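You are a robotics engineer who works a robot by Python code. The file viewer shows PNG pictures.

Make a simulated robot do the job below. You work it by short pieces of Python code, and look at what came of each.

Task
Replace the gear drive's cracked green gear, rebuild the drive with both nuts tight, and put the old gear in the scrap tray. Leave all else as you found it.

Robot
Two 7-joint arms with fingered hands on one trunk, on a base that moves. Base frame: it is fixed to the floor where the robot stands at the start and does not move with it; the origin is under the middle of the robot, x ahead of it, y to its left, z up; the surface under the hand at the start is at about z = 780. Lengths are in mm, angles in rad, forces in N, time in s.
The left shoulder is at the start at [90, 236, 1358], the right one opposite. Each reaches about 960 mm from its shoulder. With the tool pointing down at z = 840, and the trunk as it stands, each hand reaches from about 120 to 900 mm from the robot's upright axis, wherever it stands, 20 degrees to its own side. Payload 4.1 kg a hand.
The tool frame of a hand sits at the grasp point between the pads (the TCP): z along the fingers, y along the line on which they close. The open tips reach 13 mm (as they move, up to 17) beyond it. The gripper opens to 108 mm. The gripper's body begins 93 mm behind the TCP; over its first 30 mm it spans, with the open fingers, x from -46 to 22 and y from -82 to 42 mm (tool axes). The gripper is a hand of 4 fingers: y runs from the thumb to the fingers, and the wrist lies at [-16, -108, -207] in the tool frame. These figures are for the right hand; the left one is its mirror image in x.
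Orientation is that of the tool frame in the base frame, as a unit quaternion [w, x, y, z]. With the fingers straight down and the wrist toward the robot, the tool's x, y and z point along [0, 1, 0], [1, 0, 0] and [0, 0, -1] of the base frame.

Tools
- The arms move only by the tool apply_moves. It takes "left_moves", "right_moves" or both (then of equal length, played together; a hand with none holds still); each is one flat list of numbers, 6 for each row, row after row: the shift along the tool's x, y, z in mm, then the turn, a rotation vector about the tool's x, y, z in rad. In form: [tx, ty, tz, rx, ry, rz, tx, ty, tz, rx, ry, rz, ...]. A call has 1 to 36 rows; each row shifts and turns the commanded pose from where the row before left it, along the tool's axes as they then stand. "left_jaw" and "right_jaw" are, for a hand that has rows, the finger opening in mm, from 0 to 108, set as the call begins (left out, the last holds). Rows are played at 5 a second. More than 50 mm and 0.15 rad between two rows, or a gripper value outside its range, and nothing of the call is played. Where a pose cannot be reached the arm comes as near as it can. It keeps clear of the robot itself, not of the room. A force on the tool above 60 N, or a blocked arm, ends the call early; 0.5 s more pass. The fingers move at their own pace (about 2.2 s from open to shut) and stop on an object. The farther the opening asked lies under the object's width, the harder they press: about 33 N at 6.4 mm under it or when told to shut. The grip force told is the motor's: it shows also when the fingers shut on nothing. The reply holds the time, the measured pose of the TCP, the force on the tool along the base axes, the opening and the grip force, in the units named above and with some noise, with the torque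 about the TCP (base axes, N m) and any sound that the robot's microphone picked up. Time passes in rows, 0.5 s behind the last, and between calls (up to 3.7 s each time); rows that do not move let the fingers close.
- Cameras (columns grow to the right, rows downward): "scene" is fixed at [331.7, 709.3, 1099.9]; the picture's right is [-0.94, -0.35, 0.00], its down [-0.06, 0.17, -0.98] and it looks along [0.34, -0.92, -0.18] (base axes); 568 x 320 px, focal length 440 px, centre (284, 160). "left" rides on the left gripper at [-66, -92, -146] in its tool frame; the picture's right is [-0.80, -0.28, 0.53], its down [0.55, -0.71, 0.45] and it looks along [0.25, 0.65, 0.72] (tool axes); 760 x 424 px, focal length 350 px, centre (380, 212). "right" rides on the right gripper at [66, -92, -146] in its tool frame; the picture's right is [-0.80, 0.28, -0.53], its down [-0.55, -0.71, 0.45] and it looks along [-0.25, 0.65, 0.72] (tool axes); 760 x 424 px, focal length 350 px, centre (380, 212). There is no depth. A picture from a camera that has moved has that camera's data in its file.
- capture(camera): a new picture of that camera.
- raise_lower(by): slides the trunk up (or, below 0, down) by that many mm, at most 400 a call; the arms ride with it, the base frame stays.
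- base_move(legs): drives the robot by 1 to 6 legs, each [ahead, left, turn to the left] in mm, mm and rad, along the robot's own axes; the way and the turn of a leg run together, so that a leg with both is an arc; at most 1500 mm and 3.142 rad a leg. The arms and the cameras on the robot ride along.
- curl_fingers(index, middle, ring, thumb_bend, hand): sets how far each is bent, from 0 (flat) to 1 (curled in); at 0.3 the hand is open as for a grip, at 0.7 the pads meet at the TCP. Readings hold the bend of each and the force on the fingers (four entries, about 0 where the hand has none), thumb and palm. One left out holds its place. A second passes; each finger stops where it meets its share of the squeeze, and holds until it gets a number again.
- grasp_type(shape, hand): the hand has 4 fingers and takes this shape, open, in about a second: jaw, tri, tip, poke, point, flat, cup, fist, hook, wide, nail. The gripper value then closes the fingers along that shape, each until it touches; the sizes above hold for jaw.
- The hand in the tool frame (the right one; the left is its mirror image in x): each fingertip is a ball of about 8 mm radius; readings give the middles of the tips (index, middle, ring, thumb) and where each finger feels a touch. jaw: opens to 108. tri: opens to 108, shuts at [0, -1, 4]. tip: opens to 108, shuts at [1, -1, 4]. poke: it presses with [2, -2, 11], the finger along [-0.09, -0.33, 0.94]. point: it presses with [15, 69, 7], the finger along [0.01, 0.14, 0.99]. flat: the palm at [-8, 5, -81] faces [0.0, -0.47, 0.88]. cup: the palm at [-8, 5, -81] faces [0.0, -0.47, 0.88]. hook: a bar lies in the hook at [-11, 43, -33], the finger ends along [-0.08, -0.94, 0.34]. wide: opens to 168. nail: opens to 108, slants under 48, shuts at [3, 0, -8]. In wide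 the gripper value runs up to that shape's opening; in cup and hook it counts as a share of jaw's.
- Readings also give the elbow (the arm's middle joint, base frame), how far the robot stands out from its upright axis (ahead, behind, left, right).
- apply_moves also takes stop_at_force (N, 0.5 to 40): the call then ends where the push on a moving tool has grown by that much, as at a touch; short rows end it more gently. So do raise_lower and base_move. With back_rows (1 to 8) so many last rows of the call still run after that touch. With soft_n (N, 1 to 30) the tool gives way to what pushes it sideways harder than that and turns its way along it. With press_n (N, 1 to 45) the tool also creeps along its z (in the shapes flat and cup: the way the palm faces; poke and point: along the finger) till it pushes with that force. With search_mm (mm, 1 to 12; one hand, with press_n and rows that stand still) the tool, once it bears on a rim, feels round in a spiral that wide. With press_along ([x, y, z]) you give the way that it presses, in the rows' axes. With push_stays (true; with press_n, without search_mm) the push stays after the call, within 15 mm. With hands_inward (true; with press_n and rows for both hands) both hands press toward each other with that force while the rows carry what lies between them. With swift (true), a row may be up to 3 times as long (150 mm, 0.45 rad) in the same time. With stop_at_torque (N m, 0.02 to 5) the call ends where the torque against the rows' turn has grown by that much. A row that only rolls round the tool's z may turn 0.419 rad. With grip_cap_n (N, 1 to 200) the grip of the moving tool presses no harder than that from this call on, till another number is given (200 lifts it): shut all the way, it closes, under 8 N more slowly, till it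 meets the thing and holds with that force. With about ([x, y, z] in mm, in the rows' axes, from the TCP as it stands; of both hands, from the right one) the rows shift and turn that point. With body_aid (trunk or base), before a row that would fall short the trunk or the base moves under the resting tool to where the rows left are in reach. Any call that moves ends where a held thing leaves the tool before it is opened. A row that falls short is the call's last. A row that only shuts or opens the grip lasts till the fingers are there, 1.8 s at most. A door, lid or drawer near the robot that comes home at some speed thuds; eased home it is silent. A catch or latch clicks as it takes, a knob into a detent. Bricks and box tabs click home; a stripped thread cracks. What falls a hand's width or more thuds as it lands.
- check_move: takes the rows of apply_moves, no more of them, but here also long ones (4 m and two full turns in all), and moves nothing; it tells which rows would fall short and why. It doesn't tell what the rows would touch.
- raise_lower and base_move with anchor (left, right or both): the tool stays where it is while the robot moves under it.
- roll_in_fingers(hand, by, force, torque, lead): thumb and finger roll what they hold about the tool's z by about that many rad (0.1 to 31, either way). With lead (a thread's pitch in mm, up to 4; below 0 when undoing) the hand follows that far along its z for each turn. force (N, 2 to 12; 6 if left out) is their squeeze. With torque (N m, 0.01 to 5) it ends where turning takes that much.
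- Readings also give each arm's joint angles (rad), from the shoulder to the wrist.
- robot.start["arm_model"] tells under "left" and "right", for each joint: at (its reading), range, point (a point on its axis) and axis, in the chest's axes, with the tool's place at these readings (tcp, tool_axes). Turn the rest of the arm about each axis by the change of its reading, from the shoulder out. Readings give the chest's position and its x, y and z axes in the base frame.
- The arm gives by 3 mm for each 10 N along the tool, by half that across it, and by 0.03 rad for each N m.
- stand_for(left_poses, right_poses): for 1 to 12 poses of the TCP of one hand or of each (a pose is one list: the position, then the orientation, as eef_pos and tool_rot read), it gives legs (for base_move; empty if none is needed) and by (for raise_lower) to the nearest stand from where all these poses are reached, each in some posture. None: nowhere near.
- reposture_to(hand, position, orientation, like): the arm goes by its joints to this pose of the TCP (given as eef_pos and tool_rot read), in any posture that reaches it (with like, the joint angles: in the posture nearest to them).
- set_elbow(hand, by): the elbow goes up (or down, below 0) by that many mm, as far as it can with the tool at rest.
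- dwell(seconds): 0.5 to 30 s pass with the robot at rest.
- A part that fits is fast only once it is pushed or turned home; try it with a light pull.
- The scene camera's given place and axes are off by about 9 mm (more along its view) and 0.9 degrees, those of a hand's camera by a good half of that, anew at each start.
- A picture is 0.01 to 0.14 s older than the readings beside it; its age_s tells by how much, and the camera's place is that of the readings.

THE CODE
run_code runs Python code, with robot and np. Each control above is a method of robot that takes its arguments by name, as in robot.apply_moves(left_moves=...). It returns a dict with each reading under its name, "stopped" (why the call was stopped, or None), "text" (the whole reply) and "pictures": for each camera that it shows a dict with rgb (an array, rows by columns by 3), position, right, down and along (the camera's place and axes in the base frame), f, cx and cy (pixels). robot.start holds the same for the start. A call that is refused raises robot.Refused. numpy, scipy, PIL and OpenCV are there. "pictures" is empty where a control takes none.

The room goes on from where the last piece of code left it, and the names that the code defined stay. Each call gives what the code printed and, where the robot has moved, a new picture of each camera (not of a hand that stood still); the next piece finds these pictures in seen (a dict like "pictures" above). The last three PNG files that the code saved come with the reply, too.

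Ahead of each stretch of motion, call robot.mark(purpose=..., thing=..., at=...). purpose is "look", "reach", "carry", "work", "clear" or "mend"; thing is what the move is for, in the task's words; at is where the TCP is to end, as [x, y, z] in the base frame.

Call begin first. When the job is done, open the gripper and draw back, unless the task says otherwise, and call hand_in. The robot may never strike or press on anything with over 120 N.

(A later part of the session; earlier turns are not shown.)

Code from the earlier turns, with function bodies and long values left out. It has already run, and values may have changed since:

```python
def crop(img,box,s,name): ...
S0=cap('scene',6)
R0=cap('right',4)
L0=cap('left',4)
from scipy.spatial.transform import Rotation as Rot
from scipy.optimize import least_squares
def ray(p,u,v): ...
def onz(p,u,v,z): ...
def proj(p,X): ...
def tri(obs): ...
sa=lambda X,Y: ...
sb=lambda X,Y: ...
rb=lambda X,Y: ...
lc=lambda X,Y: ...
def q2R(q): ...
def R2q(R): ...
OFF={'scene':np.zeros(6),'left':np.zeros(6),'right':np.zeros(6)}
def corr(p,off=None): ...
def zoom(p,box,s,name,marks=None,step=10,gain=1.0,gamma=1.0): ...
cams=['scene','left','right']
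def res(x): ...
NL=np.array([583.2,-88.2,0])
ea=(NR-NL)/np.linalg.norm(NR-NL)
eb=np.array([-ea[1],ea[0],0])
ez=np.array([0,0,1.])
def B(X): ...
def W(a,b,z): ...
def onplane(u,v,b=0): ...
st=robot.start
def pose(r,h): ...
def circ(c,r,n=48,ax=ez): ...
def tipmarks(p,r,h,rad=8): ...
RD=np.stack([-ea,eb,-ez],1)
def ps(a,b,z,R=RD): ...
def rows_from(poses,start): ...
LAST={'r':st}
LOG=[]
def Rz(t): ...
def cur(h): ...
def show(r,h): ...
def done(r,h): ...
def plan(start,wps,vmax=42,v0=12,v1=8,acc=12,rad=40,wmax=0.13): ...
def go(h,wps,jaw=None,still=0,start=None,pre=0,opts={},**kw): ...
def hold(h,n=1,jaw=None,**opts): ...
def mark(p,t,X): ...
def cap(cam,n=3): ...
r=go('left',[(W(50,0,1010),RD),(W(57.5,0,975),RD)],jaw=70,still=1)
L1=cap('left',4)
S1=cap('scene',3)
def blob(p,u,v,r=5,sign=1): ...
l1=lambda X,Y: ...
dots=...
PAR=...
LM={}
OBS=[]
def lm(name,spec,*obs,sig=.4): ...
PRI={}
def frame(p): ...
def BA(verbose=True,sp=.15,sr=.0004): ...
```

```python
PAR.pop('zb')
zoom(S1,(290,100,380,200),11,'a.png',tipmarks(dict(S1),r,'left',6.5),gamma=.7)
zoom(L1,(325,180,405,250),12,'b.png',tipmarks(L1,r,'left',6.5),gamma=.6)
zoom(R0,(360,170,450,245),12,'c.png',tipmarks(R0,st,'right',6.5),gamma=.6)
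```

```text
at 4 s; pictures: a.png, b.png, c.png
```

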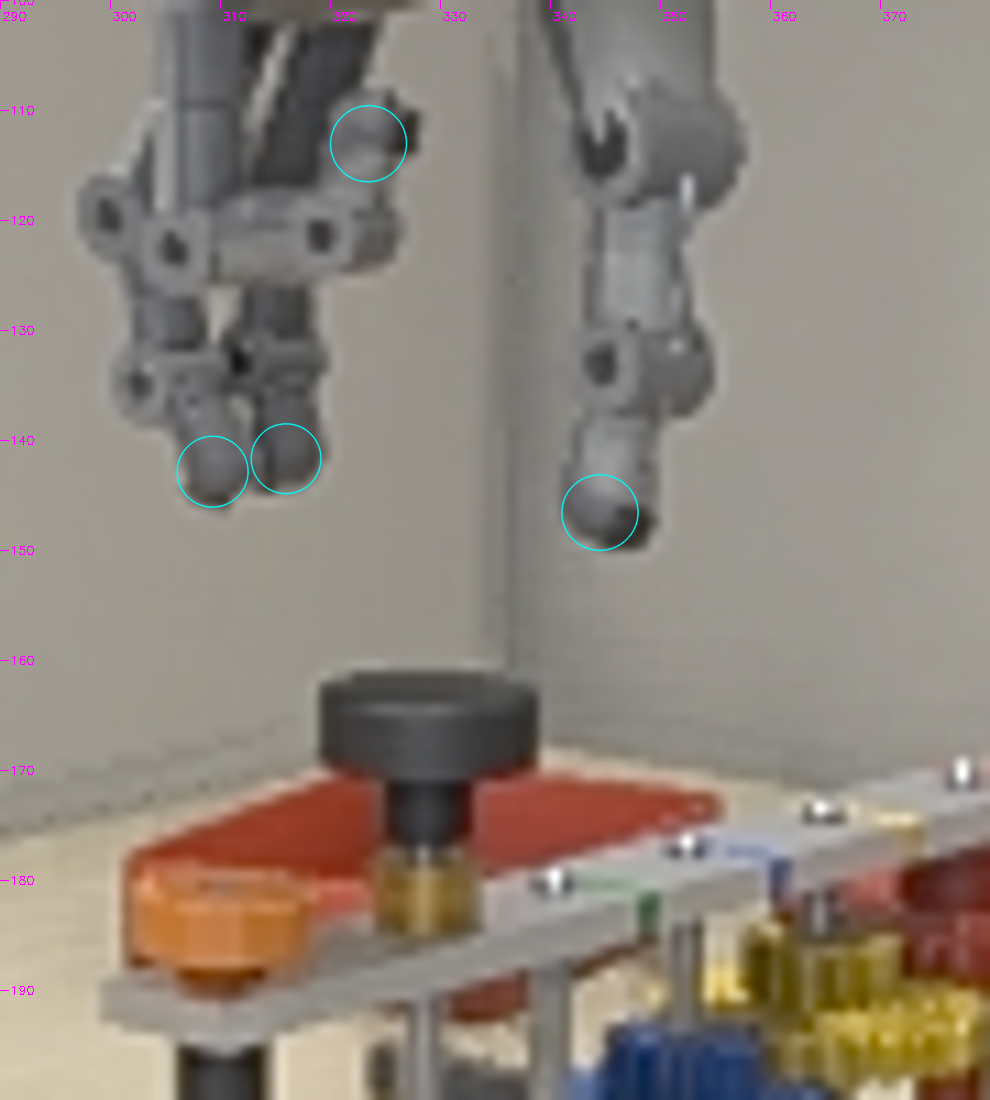

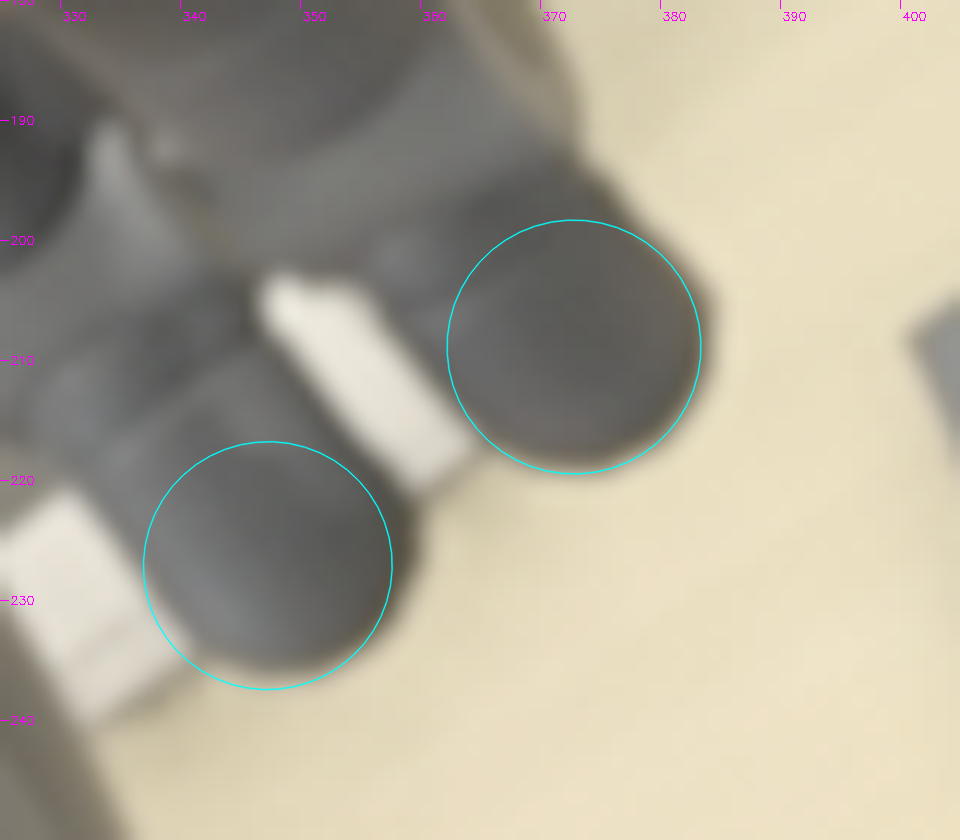

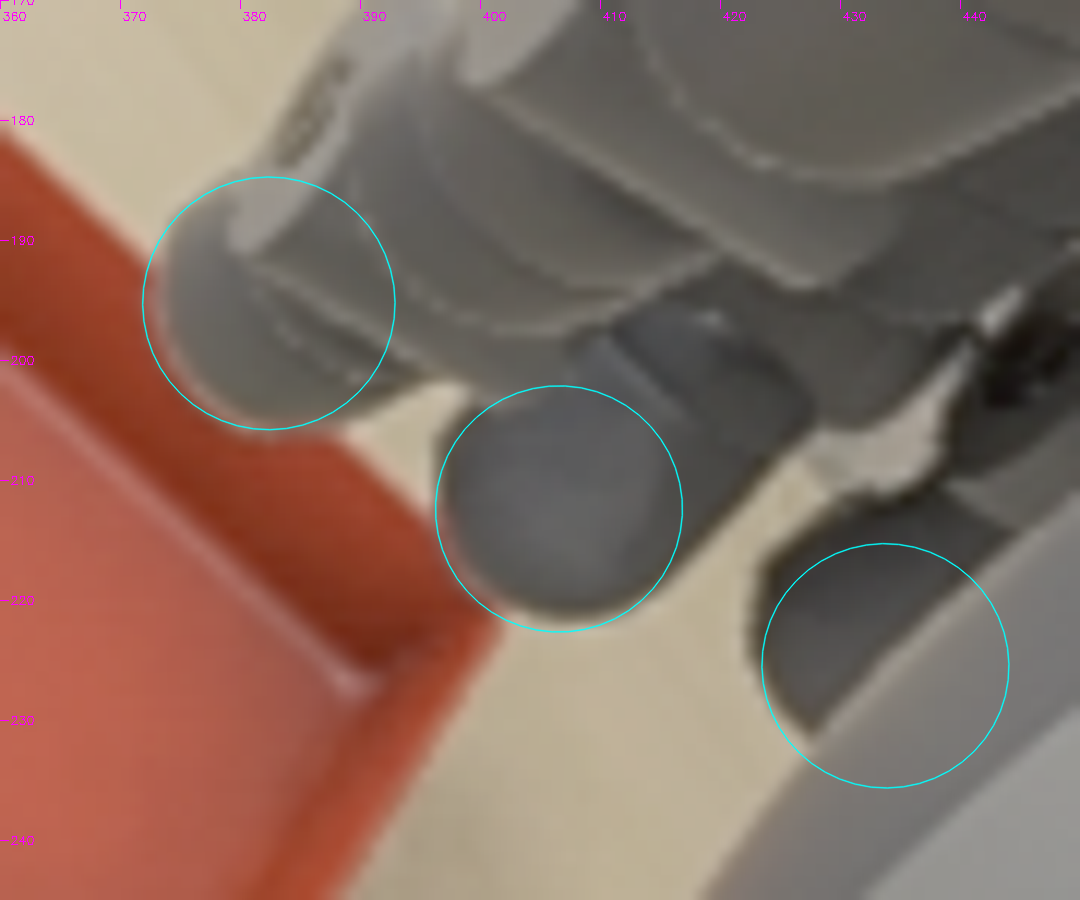

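```python
R0['r']=st;L0['r']=st;S0['r']=st
CO={'left':np.array([-66,-92,-146.]),'right':np.array([66,-92,-146.])}
def Cm(p):
    C=np.stack([p['right'],p['down'],p['along']],1);U,_,Vt=np.linalg.svd(C);return U@Vt
CT={'left':Rot.from_matrix([pose(p['r'],'left')[1].T@Cm(p) for p in (L0,L1)]).mean().as_matrix(),'right':pose(st,'right')[1].T@Cm(R0)}
M=np.diag([-1,1,1.]);CT['right']=Rot.from_matrix([CT['right'],M@CT['left']@M]).mean().as_matrix();CT['left']=M@CT['right']@M
print(np.round(CT['left'].T,4).tolist())
def tcp(p):
    R=Cm(p)@CT[p['cam']].T;return p['position']-R@CO[p['cam']],R
def fixedlm(name,X,*obs,sig=1.):
    def f(p,X=np.array(X)):
        O,e1,e2=frame(p);return ((X-O)@e1,(X-O)@e2,X[2])
    lm(name,f,*obs,sig=sig)
def tipw(p,i):
    T,R=tcp(p);return T+R@np.array(p['r'][p['cam']+'_fingertips'][i])
fixedlm('t1',tipw(L1,0),(L1,373.6,208.3),sig=1.2);fixedlm('t2',tipw(L1,1),(L1,348.6,225.3),sig=1.2)
lm('t1',None,(S1,315.6,141.6),sig=.5);lm('t2',None,(S1,309.5,142.8),sig=.5);fixedlm('t3',tipw(L1,3),(S1,345,146.4),sig=.5)
fixedlm('t4',tipw(R0,0),(R0,383.5,195.8),sig=1.2);fixedlm('t5',tipw(R0,1),(R0,407,211.5),sig=1.2)
fixedlm('t6',tipw(L0,3),(S0,276.7,119.3),sig=.7)
PRI['dd']=(lambda p:np.array([p['dd']-40,p['db']-40,(p['sd']-50)*.5]),.1)
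PRI['z']=(lambda p:p['kfr_z']-784,2.)
BA()
def setframe():
    global NL,ea,eb,RD
    NL,ea,eb=frame(PAR);RD=np.stack([-ea,eb,-ez],1)
setframe();Sc=corr(S0)
for k,(u,v) in {'knob top':(329,163),'knob bottom':(329,169.7),'hub bottom':(328.9,177.3),'spacer bottom':(328.8,184.3),'nutL top':(310.1,180.5),'nutL bot':(310.1,186.6),'nutL hub':(310,189.4)}.items():
    X,sc=onplane(u,v);print(k,X,round(sc,2))
print(B(tcp(L1)[0]))
zoom(L1,(370,240,480,350),10,'a.png',[proj(corr(L1),circ(W(56.8,0,z),20)) for z in (930,918)],gamma=.6)
```

```text
[[-0.7976, -0.2831, 0.5326], [0.5494, -0.7053, 0.4479], [0.2489, 0.6499, 0.7181]]
scene [-3.7  0.4 15.2] [0.16, -0.32, -0.13] sd [2.3 2.7 2. ]
left [ 1.   5.2 -6.8] [-0.21, 0.23, -0.05] sd [0.5 0.6 0.7]
right [ 6.7 -0.6  4.9] [-0.19, 0.2, 0.12] sd [0.8 0.7 1.2]
cost 36.69081643084669 76
{'ox': (580.81, 0.54), 'oy': (-90.95, 0.44), 'th': (24.15, 0.0), 'da': (-4.74, 0.27), 'dd': (39.94, 0.05), 'db': (39.85, 0.07), 'zp': (789.7, 0.69), 'zs': (892.1, 0.71), 'zn': (906.22, 0.8), 'anr': (295.2, 0.65), 'ag': (94.28, 0.59), 'ab': (136.85, 0.55), 'ay': (183.05, 0.48), 'ar': (233.33, 0.47), 'sa': (-149.59, 0.45), 'sd': (49.91, 0.13), 'sb': (155.12, 0.44), 'sz': (803.53, 0.97), 'r1': (32.89, 0.36), 'r2': (258.41, 0.46), 'rb1': (120.18, 0.34), 'rb2': (179.13, 0.37), 'rz': (794.82, 0.83), 'rw': (9.0, 0.25), 'pa1': (-33.89, 0.41), 'pa2': (328.92, 0.51), 'pb1': (-73.53, 0.29), 'pb2': (64.14, 0.27), 'gnew_a': (503.55, 0.81), 'gnew_b': (45.53, 0.66), 'gnew_z': (806.33, 1.73), 'kfr_a': (-99.85, 0.55), 'kfr_b': (179.41, 0.76), 'kfr_z': (785.75, 1.17), 'knr_a': (-99.82, 0.49), 'knr_b': (70.64, 0.48), 'knr_z': (786.95, 1.09), 'kfl_a': (-398.4, 1.04), 'kfl_b': (179.33, 0.88), 'kfl_z': (786.11, 1.27)}
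rLno left 659 259 [ 1.  -0.1]
rRno right 204 185 [ 1.3 -0.7]
knob top [ 55.6  -0.  933.1] 1.99
knob bottom [ 56.   -0.  919.4] 2.0
hub bottom [ 56.2  -0.  903.8] 2.01
spacer bottom [ 56.3   0.  889.3] 2.01
nutL top [ -0.9   0.  906.5] 1.92
nutL bot [ -0.7   0.  894.5] 1.92
nutL hub [ -0.9   0.  889. ] 1.92
[ 52.1  -0.9 975.6]
at 4 s; pictures: a.png
```

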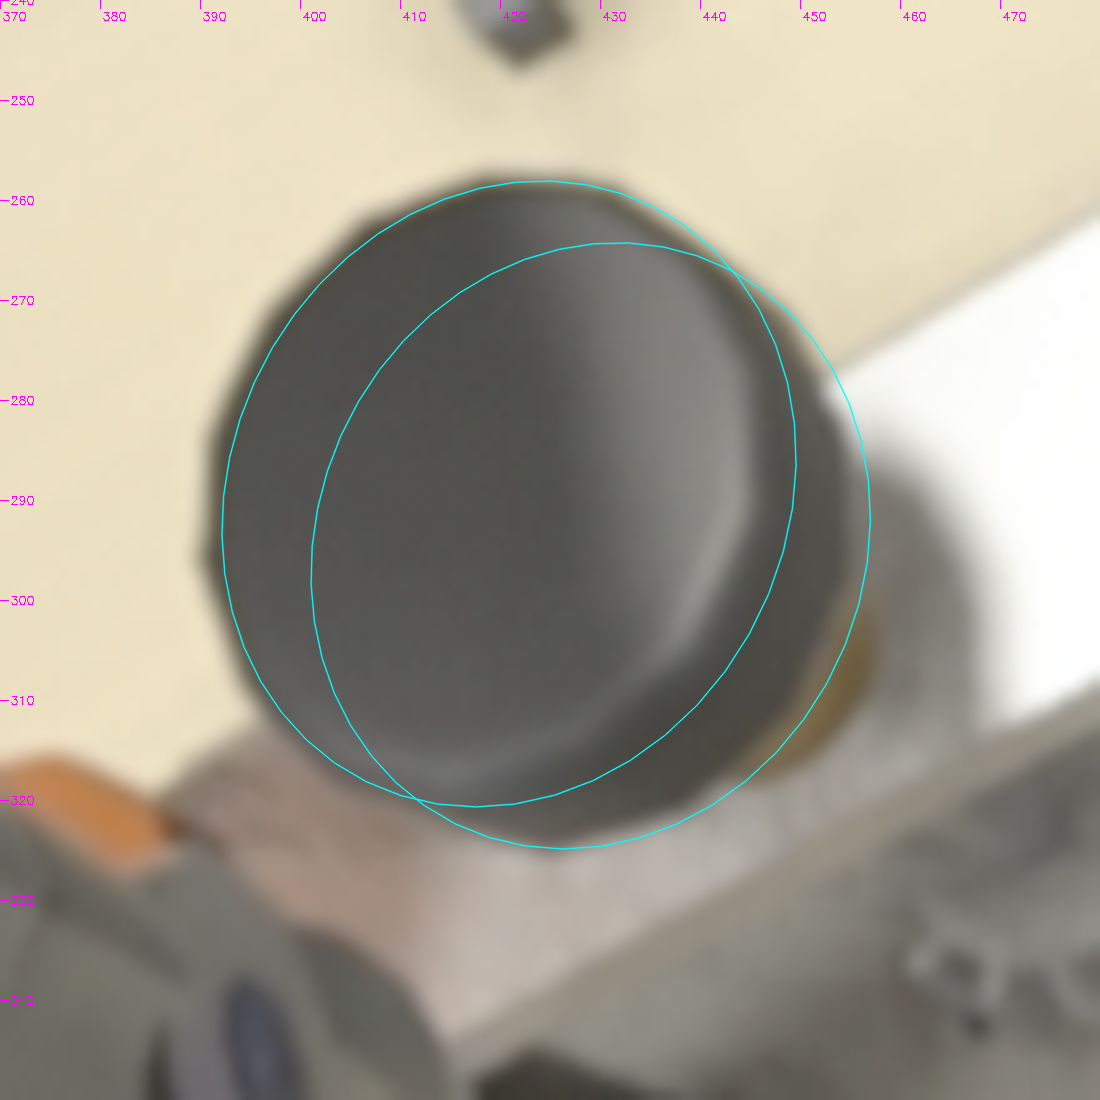

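```python
def cur(h):
    p=robot.capture(camera=h)['pictures'][h];p['cam']=h;return tcp(p)
def show(r,h):
    T0,_=pose(r,h);T,R=cur(h);e=Rot.from_matrix(RD.T@R).as_rotvec();r['T']=T;r['R']=R
    F=np.array(r[h+'_wrist_force']);M=np.array(r[h+'_torque'])
    print(f"t={r['time']} {h} abz={B(T)} (read {B(T0)}) rot={np.degrees(e)} Fabz={np.array([F@ea,F@eb,F[2]])} Mabz={[round(float(x),2) for x in (M@ea,M@eb,M[2])]} w={r[h+'_width']} g={r[h+'_grip_force']} stop={r['stopped']}")
    print('   tips',r[h+'_fingertips'],'ff',r[h+'_finger forces'])
    known=('time','left_','right_','trunk','robot x','stands','chest','left joints','right joints')
    for l in r['text'].split('\n'):
        if not l.startswith(known) or 'touch' in l: print('   >',l)
def done(r,h):
    LAST['r']=r;show(r,h);LOG.append({k:v for k,v in r.items() if k!='pictures'});return r
AI=56.4
mark('reach','black knob',W(AI,0,930))
go('left',[(W(AI,0,945),RD),(W(AI,0,930),RD)],jaw=54,vmax=20,v1=5)
r=hold('left',1,jaw=25)
L2=cap('left');S2=cap('scene')
zoom(S2,(290,120,380,220),11,'a.png',tipmarks(S2,r,'left',6.5),gamma=.7)
```

```text
t=5.3 left abz=[ 56.1  -1.3 930.7] (read [ 55.8  -1.2 929.7]) rot=[-0.1 -0.2 -0.2] Fabz=[-0.4 -0.9  0.1] Mabz=[-0.04, 0.02, 0.01] w=53.3 g=0.2 stop=None
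   tips [[-8.9, 34.1, 3.6], [10.1, 33.9, 4.5], [26.9, -7.2, -59.8], [3.2, -35.2, 3.2]] ff [0.0, 0.0, 0.1, 0.0, 0.1, 0.0]
t=6.6 left abz=[ 56.5  -1.4 930.6] (read [ 56.2  -1.3 929.7]) rot=[-0.1 -0.2 -0.3] Fabz=[0.7 0.6 0.2] Mabz=[0.0, 0.0, 0.01] w=30.8 g=32.5 stop=None
   tips [[-9.6, 23.7, 3.6], [10.8, 24.9, 3.9], [27.2, -7.6, -65.7], [1.2, -22.5, 2.0]] ff [13.5, 14.0, 0.0, 0.1, 30.1, 0.0]
   > left_touch: [[-7.9, 19.8, 4.5], [7.9, 21.3, 4.1], -, [0.9, -18.3, 3.3]]
at 7 s; pictures: scene, left, a.png
```

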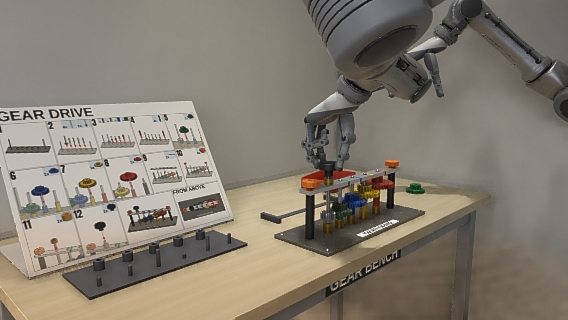

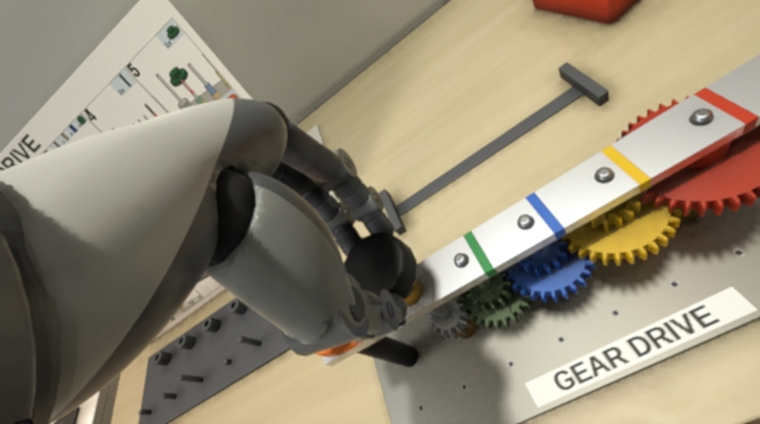

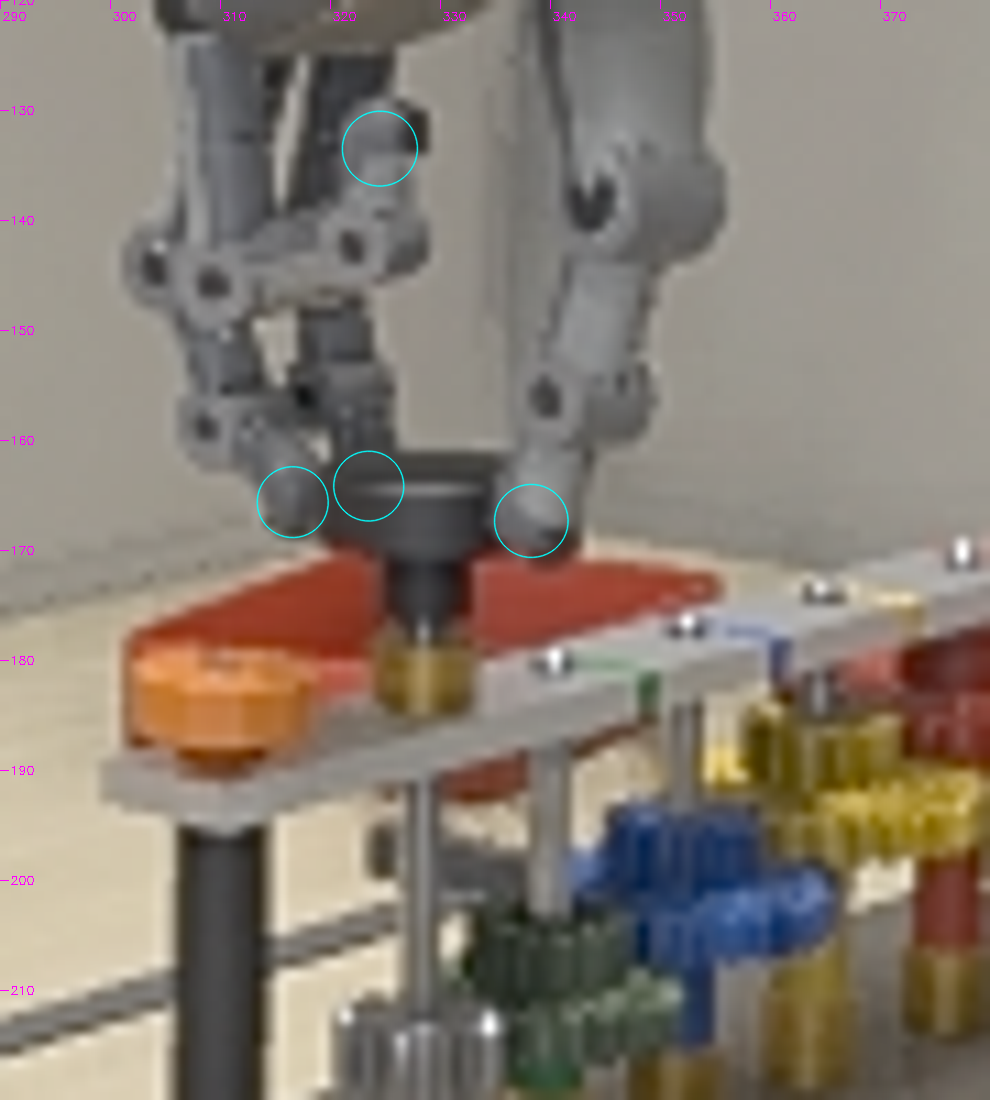

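```python
G={}
def rec(name,r,h): G[name]=dict(T=r['T'].copy(),R=r['R'].copy(),tips=np.array(r[h+'_fingertips']),touch=r.get(h+'_touch'))
rec('knob',r,'left')
def rel(h,d,n,still=0,jaw=None,rz=0.,**opts):
    # straight move by base-frame vector d in n equal rows
    T,R=cur(h);v=R.T@np.array(d,float)/n
    ps_=[(T+np.array(d,float)*(i+1)/n,R@Rz(rz*(i+1)/n)) for i in range(n)]
    a={h+'_moves':rows_from(ps_,(T,R))+[0.]*6*still};a.update(opts)
    if jaw is not None:a[h+'_jaw']=jaw
    return done(robot.apply_moves(**a),h)
mark('work','black knob',r['T']+ez*30)
r=rel('left',ez*30,8,stop_at_force=28)
S3=cap('scene')
zoom(S3,(290,120,380,240),9,'a.png',gamma=.7)
```

```text
t=8.8 left abz=[ 56.9  -1.9 960.1] (read [ 56.1  -1.7 960.5]) rot=[-0.1 -0.3 -0.2] Fabz=[ 0.3 -0.3 -1.5] Mabz=[0.04, -0.0, 0.0] w=30.2 g=27.0 stop=None
   tips [[-9.6, 23.7, 3.6], [10.6, 24.9, 4.1], [26.9, -4.6, -71.5], [1.0, -24.5, 2.8]] ff [12.7, 12.1, 0.0, 0.0, 24.8, 0.0]
   > left_touch: [[-7.8, 20.1, 4.4], [8.0, 21.0, 3.6], -, [1.2, -19.2, 3.0]]
at 9 s; pictures: scene, left, a.png
```

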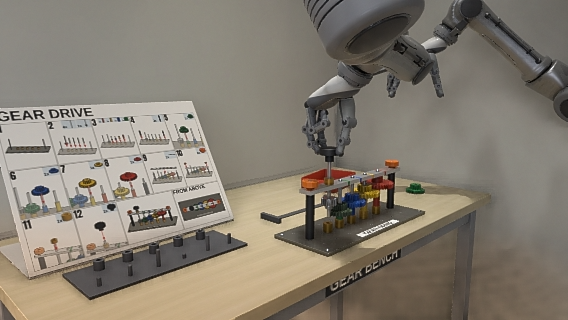

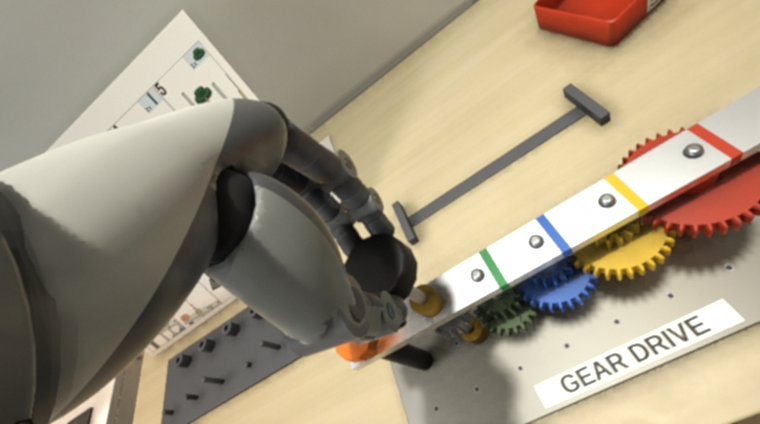

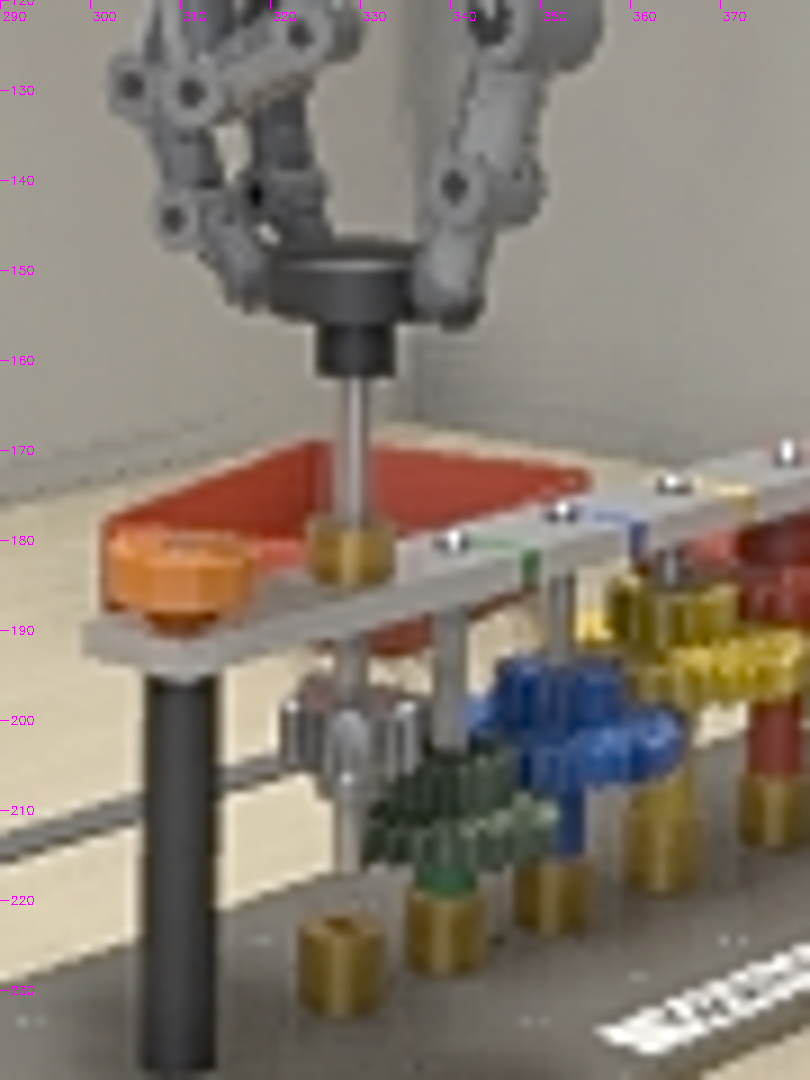

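```python
mark('mend','black knob',G['knob']['T'])
T,R=cur('left')
r=rel('left',G['knob']['T']+ez*0.3-T+0.4*eb,8,still=2,stop_at_force=5)
S3=cap('scene')
zoom(S3,(290,120,380,240),9,'a.png',gamma=.7)
```

```text
t=11.3 left abz=[ 56.    0.1 931.6] (read [ 55.9  -1.2 929.7]) rot=[-0.1 -0.3 -0. ] Fabz=[-0.3 -0.8 -0.8] Mabz=[-0.01, 0.01, 0.01] w=30.2 g=27.6 stop=None
   tips [[-9.6, 23.7, 3.6], [10.6, 24.9, 4.1], [26.9, -4.6, -71.5], [1.0, -24.5, 2.8]] ff [12.3, 12.0, 0.1, 0.0, 24.9, 0.1]
   > left_touch: [[-7.7, 19.7, 4.5], [8.0, 20.3, 4.1], -, [0.9, -18.6, 2.5]]
at 11 s; pictures: scene, left, a.png
```

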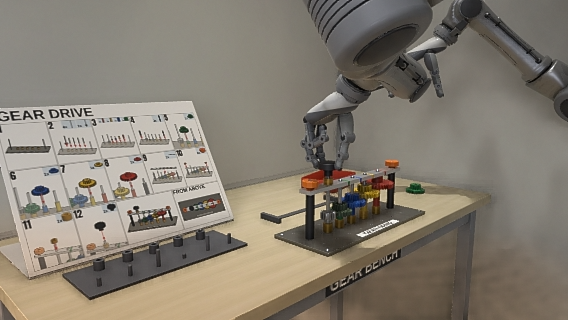

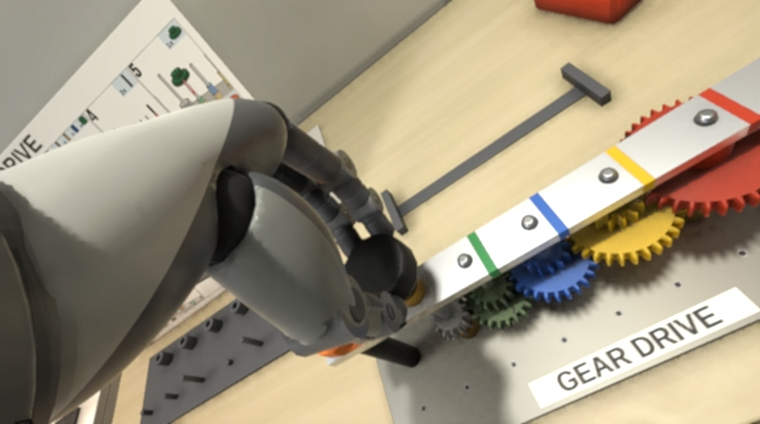

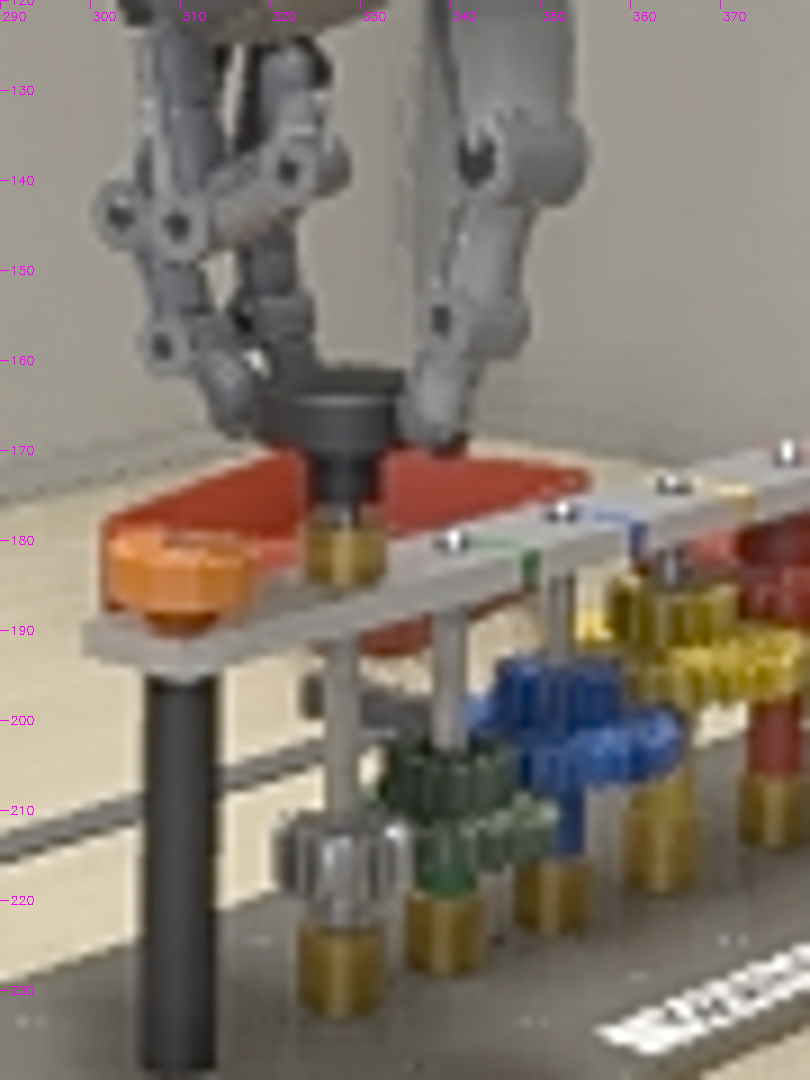

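```python
def meas(r,h):
    T0,R0_=pose(r,h);p=robot.capture(camera=h)['pictures'][h];p['cam']=h;T1,R1=tcp(p)
    return (T0+T1)/2,Rot.from_matrix([R0_,R1]).mean().as_matrix(),T0,T1
EST={'left':(W(56.2,-1.0,930.6),meas(r,'left')[1]),'right':meas(r,'right')[:2]}
def cur(h): return EST[h][0].copy(),EST[h][1].copy()
def fwd(start,rows):
    T,R=start
    for w in np.reshape(rows,(-1,6)):T=T+R@w[:3];R=R@Rot.from_rotvec(w[3:]).as_matrix()
    return T,R
def done(r,h,rows=None,gain=.35,gz=None):
    LAST['r']=r;Tm,Rm,T0,T1=meas(r,h)
    Tp,Rp=fwd(EST[h],rows) if rows is not None else EST[h]
    if r['stopped']:gain=max(gain,.8);gz=1
    d=Tm-Tp;g=np.array([gain,gain,gain if gz is None else gz])
    T=Tp+g*d;R=Rp@Rot.from_rotvec(gain*Rot.from_matrix(Rp.T@Rm).as_rotvec()).as_matrix()
    EST[h]=(T,R);r['T']=T;r['R']=R;r['Tm']=Tm
    e=Rot.from_matrix(RD.T@Rm).as_rotvec();F=np.array(r[h+'_wrist_force']);M=np.array(r[h+'_torque'])
    print(f"t={r['time']} {h} est={B(T)} pred={B(Tp)} read={B(T0)} cam={B(T1)} rot={np.degrees(e)}\n   Fabz={np.array([F@ea,F@eb,F[2]])} Mabz={[round(float(x),2) for x in (M@ea,M@eb,M[2])]} w={r[h+'_width']} g={r[h+'_grip_force']} stop={r['stopped']}")
    print('   tips',r[h+'_fingertips'],'ff',r[h+'_finger forces'])
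    known=('time','left_','right_','trunk','robot x','stands','chest','left joints','right joints')
    for l in r['text'].split('\n'):
        if not l.startswith(known) or h+'_touch' in l: print('   >',l)
    LOG.append({k:v for k,v in r.items() if k!='pictures'});return r
def play(h,rows,jaw=None,gain=.35,**opts):
    assert len(rows)<=216,len(rows)/6
    a={h+'_moves':[float(x) for x in rows]};a.update(opts)
    if jaw is not None:a[h+'_jaw']=jaw
    return done(robot.apply_moves(**a),h,rows,gain=gain,gz=1 if 'press_n' in opts else None)
def go(h,wps,jaw=None,still=0,pre=0,opts={},**kw):
    s_=cur(h);return play(h,[0.]*6*pre+rows_from(plan(s_,wps,**kw),s_)+[0.]*6*still,jaw,**opts)
def hold(h,n=1,jaw=None,**opts): return play(h,[0.]*6*n,jaw,**opts)
def rel(h,d,n,still=0,jaw=None,rz=0.,pre=0,**opts):
    T,R=cur(h)
    ps_=[(T+np.array(d,float)*(i+1)/n,R@Rz(rz*(i+1)/n)) for i in range(n)]
    return play(h,[0.]*6*pre+rows_from(ps_,(T,R))+[0.]*6*still,jaw,**opts)
def shape(h,s_): return done(robot.grasp_type(shape=s_,hand=h),h)
mark('clear','black knob',W(0,0,945))
go('left',[(W(56,0,952),RD,12),(W(0,0,945),RD)],jaw=62,pre=3,v0=8,vmax=25,rad=12)
mark('reach','left nut',W(0,0,904))
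r=shape('left','tip')
r=go('left',[(W(0,0,925),RD)],jaw=56,vmax=8,v0=5,v1=4,still=2)
L3=cap('left');S3=cap('scene')
zoom(L3,(320,190,520,390),5.5,'a.png',tipmarks(L3,r,'left',6.5)+[proj(corr(L3),circ(W(0,0,906.2),15.5)),proj(corr(L3),circ(W(0,0,906.2),4))],gamma=.7)
zoom(S3,(270,120,370,220),10,'b.png',gamma=.7)
```

```text
t=14.5 left est=[ -0.2   0.6 945.2] pred=[  0.   0. 945.] read=[ -0.6   2.8 944.5] cam=[ -0.5   0.6 946.8] rot=[ 0.3  0.1 -0.1]
   Fabz=[-0.2 -0.3 -0.4] Mabz=[-0.03, 0.03, -0.03] w=62.1 g=0.1 stop=None
   tips [[-8.7, 37.8, 3.6], [8.6, 38.1, 3.8], [27.4, -8.3, -59.2], [3.7, -38.7, 2.9]] ff [0.1, 0.0, 0.1, 0.1, 0.0, 0.0]
t=15.4 left est=[ -0.2   1.  945.4] pred=[ -0.2   0.6 945.2] read=[ -0.2   2.8 944.5] cam=[ -0.    0.6 946.7] rot=[ 0.2  0.2 -0.1]
   Fabz=[-0.6 -0.3 -0.5] Mabz=[-0.0, -0.02, -0.02] w=105.2 g=0.1 stop=None
   tips [[-0.2, 62.2, 3.6], [10.2, -3.8, -45.5], [27.4, -8.3, -59.2], [6.9, -61.7, 2.0]] ff [0.1, 0.0, 0.0, 0.0, 0.0, 0.0]
t=17.1 left est=[ -0.2  -0.1 925. ] pred=[  0.   0. 925.] read=[ -0.7  -0.6 924.4] cam=[ -0.4  -0.1 925.6] rot=[ 0.3  0.1 -0.2]
   Fabz=[ 0.3 -0.5  0.3] Mabz=[-0.01, 0.02, 0.0] w=51.9 g=0.0 stop=None
   tips [[0.3, 34.8, 4.4], [10.4, -4.1, -51.5], [27.4, -8.3, -59.2], [2.9, -35.6, 2.7]] ff [0.0, 0.0, 0.0, 0.0, 0.0, 0.0]
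at 17 s; pictures: scene, left, a.png, b.png
```

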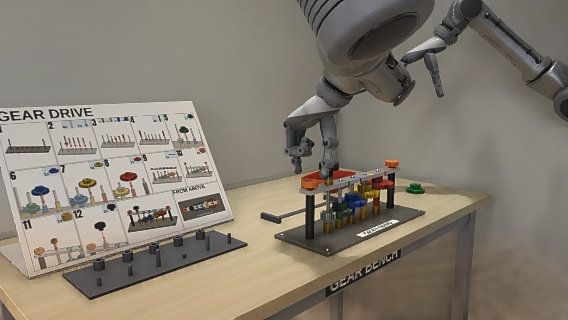

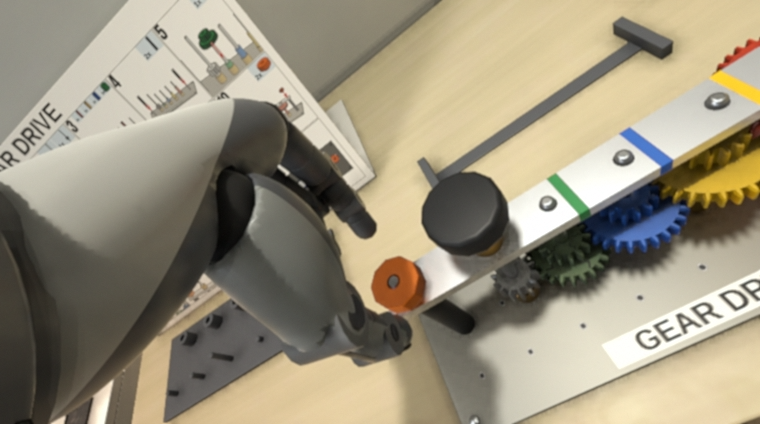

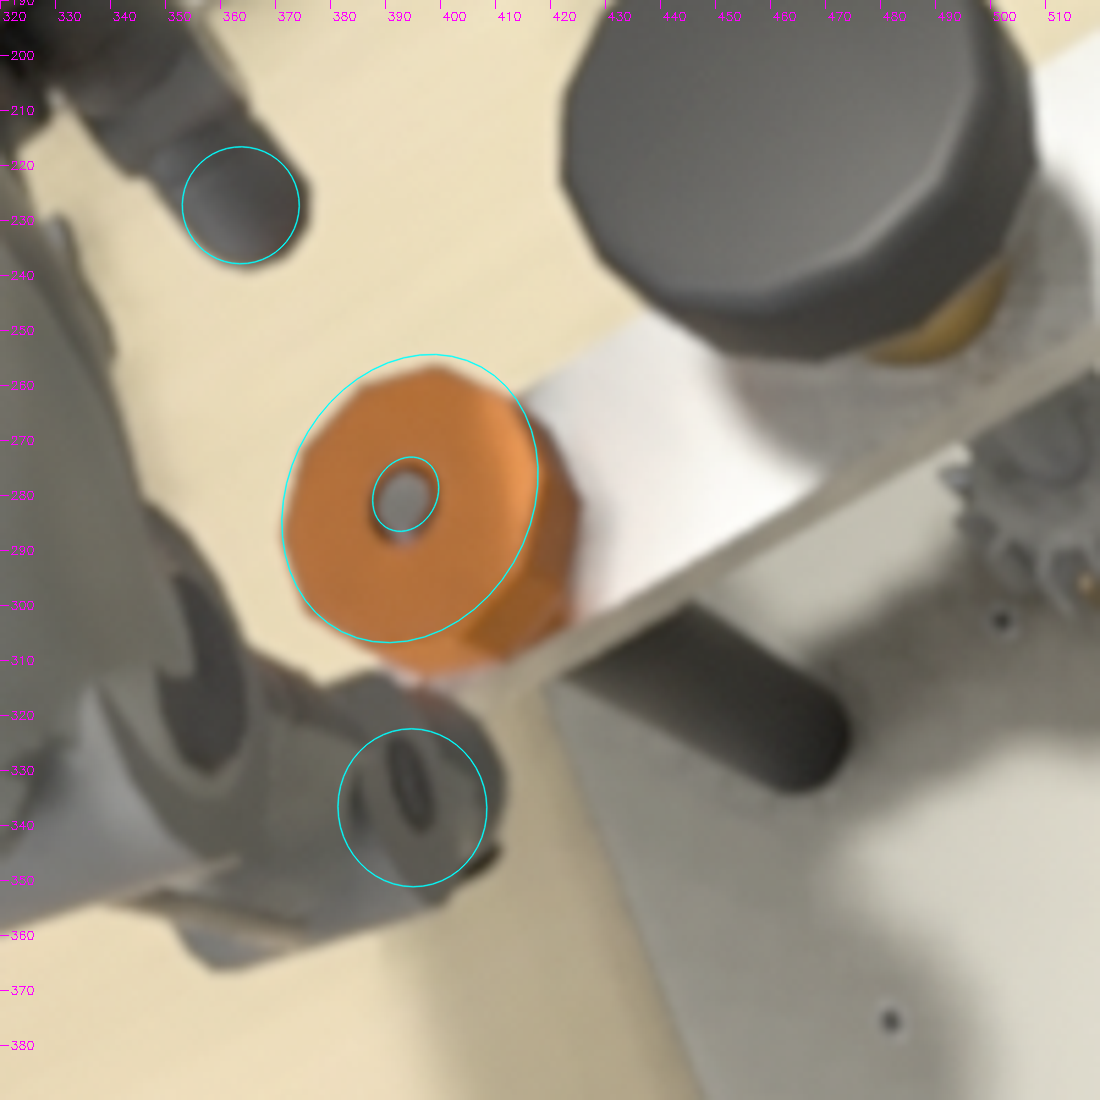

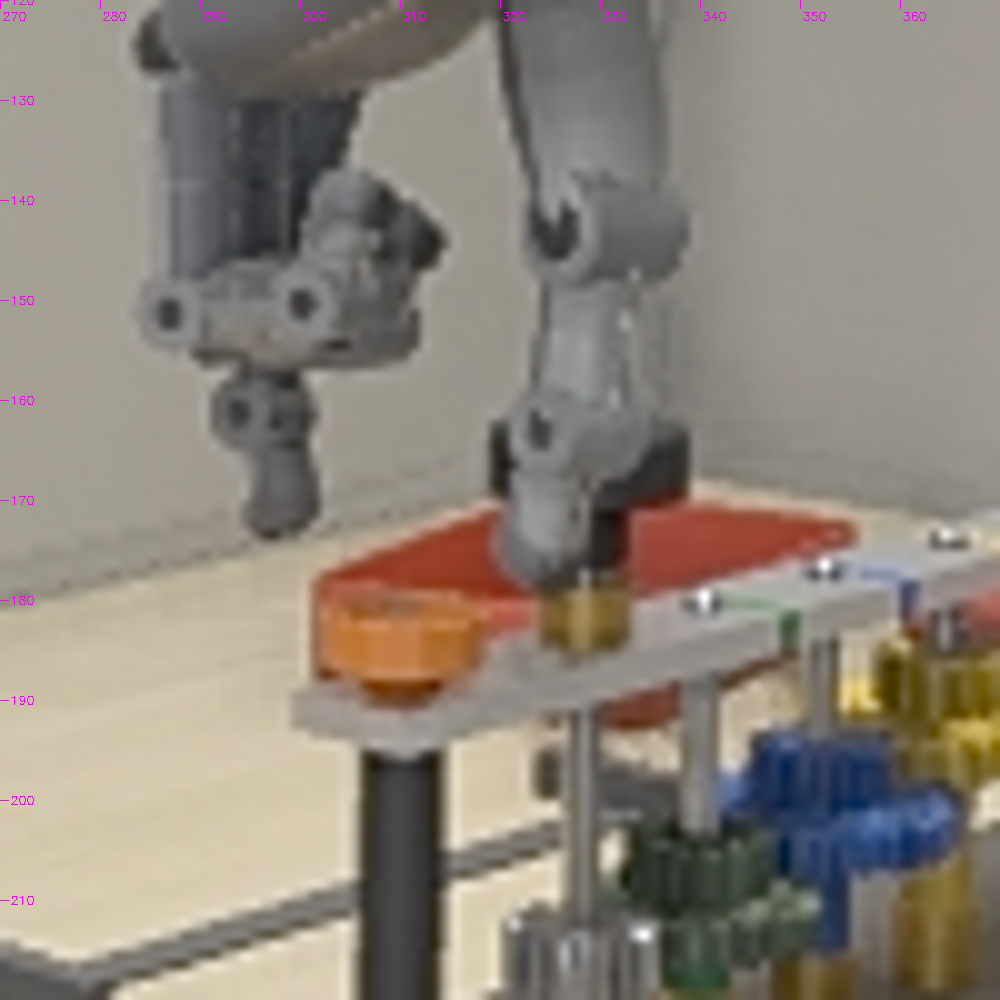

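```python
NLa,NLb=-0.3,-0.3
go('left',[(W(NLa+1.0,NLb,904),RD)],jaw=42,vmax=8,v0=5,v1=4)
L4=cap('left')
mark('work','left nut',W(NLa+1,NLb,906))
r=done(robot.roll_in_fingers(hand='left',by=-6.3,force=10,lead=-2.0),'left',gz=1)
L5=cap('left');S5=cap('scene',5)
zoom(L4,(330,220,450,340),9,'a.png',gamma=.7)
zoom(L5,(330,220,450,340),9,'b.png',gamma=.7)
zoom(S5,(285,155,345,205),18,'c.png',gamma=.7)
```

```text
t=18.4 left est=[  0.9  -0.5 904.2] pred=[  0.7  -0.3 904. ] read=[  0.9  -1.2 904. ] cam=[  1.7  -0.3 905.4] rot=[ 0.  -0.2 -0.1]
   Fabz=[ 0.6 -0.3 -0.7] Mabz=[0.01, 0.03, -0.01] w=38.7 g=0.0 stop=None
   tips [[0.0, 28.8, 4.8], [10.4, -4.1, -51.5], [27.4, -8.3, -59.2], [1.7, -29.1, 2.8]] ff [0.0, 0.0, 0.1, 0.0, 0.1, 0.1]
t=98.6 left est=[  0.3  -0.6 907.5] pred=[  0.9  -0.5 904.2] read=[ -0.8  -0.1 907.2] cam=[ -1.2  -1.7 907.8] rot=[  0.4   1.9 -59.8]
   Fabz=[-0.1  0.3  0.1] Mabz=[0.02, -0.0, 0.02] w=79.1 g=0.2 stop=None
   tips [[-1.1, 48.5, 3.2], [10.4, -4.1, -51.5], [27.4, -8.3, -59.2], [4.5, -47.5, 3.0]] ff [0.0, 0.0, 0.0, 0.0, 0.1, 0.0]
   > fingers rolled: -6.283
   > strokes: 6
at 99 s; pictures: scene, left, a.png, b.png, c.png
```

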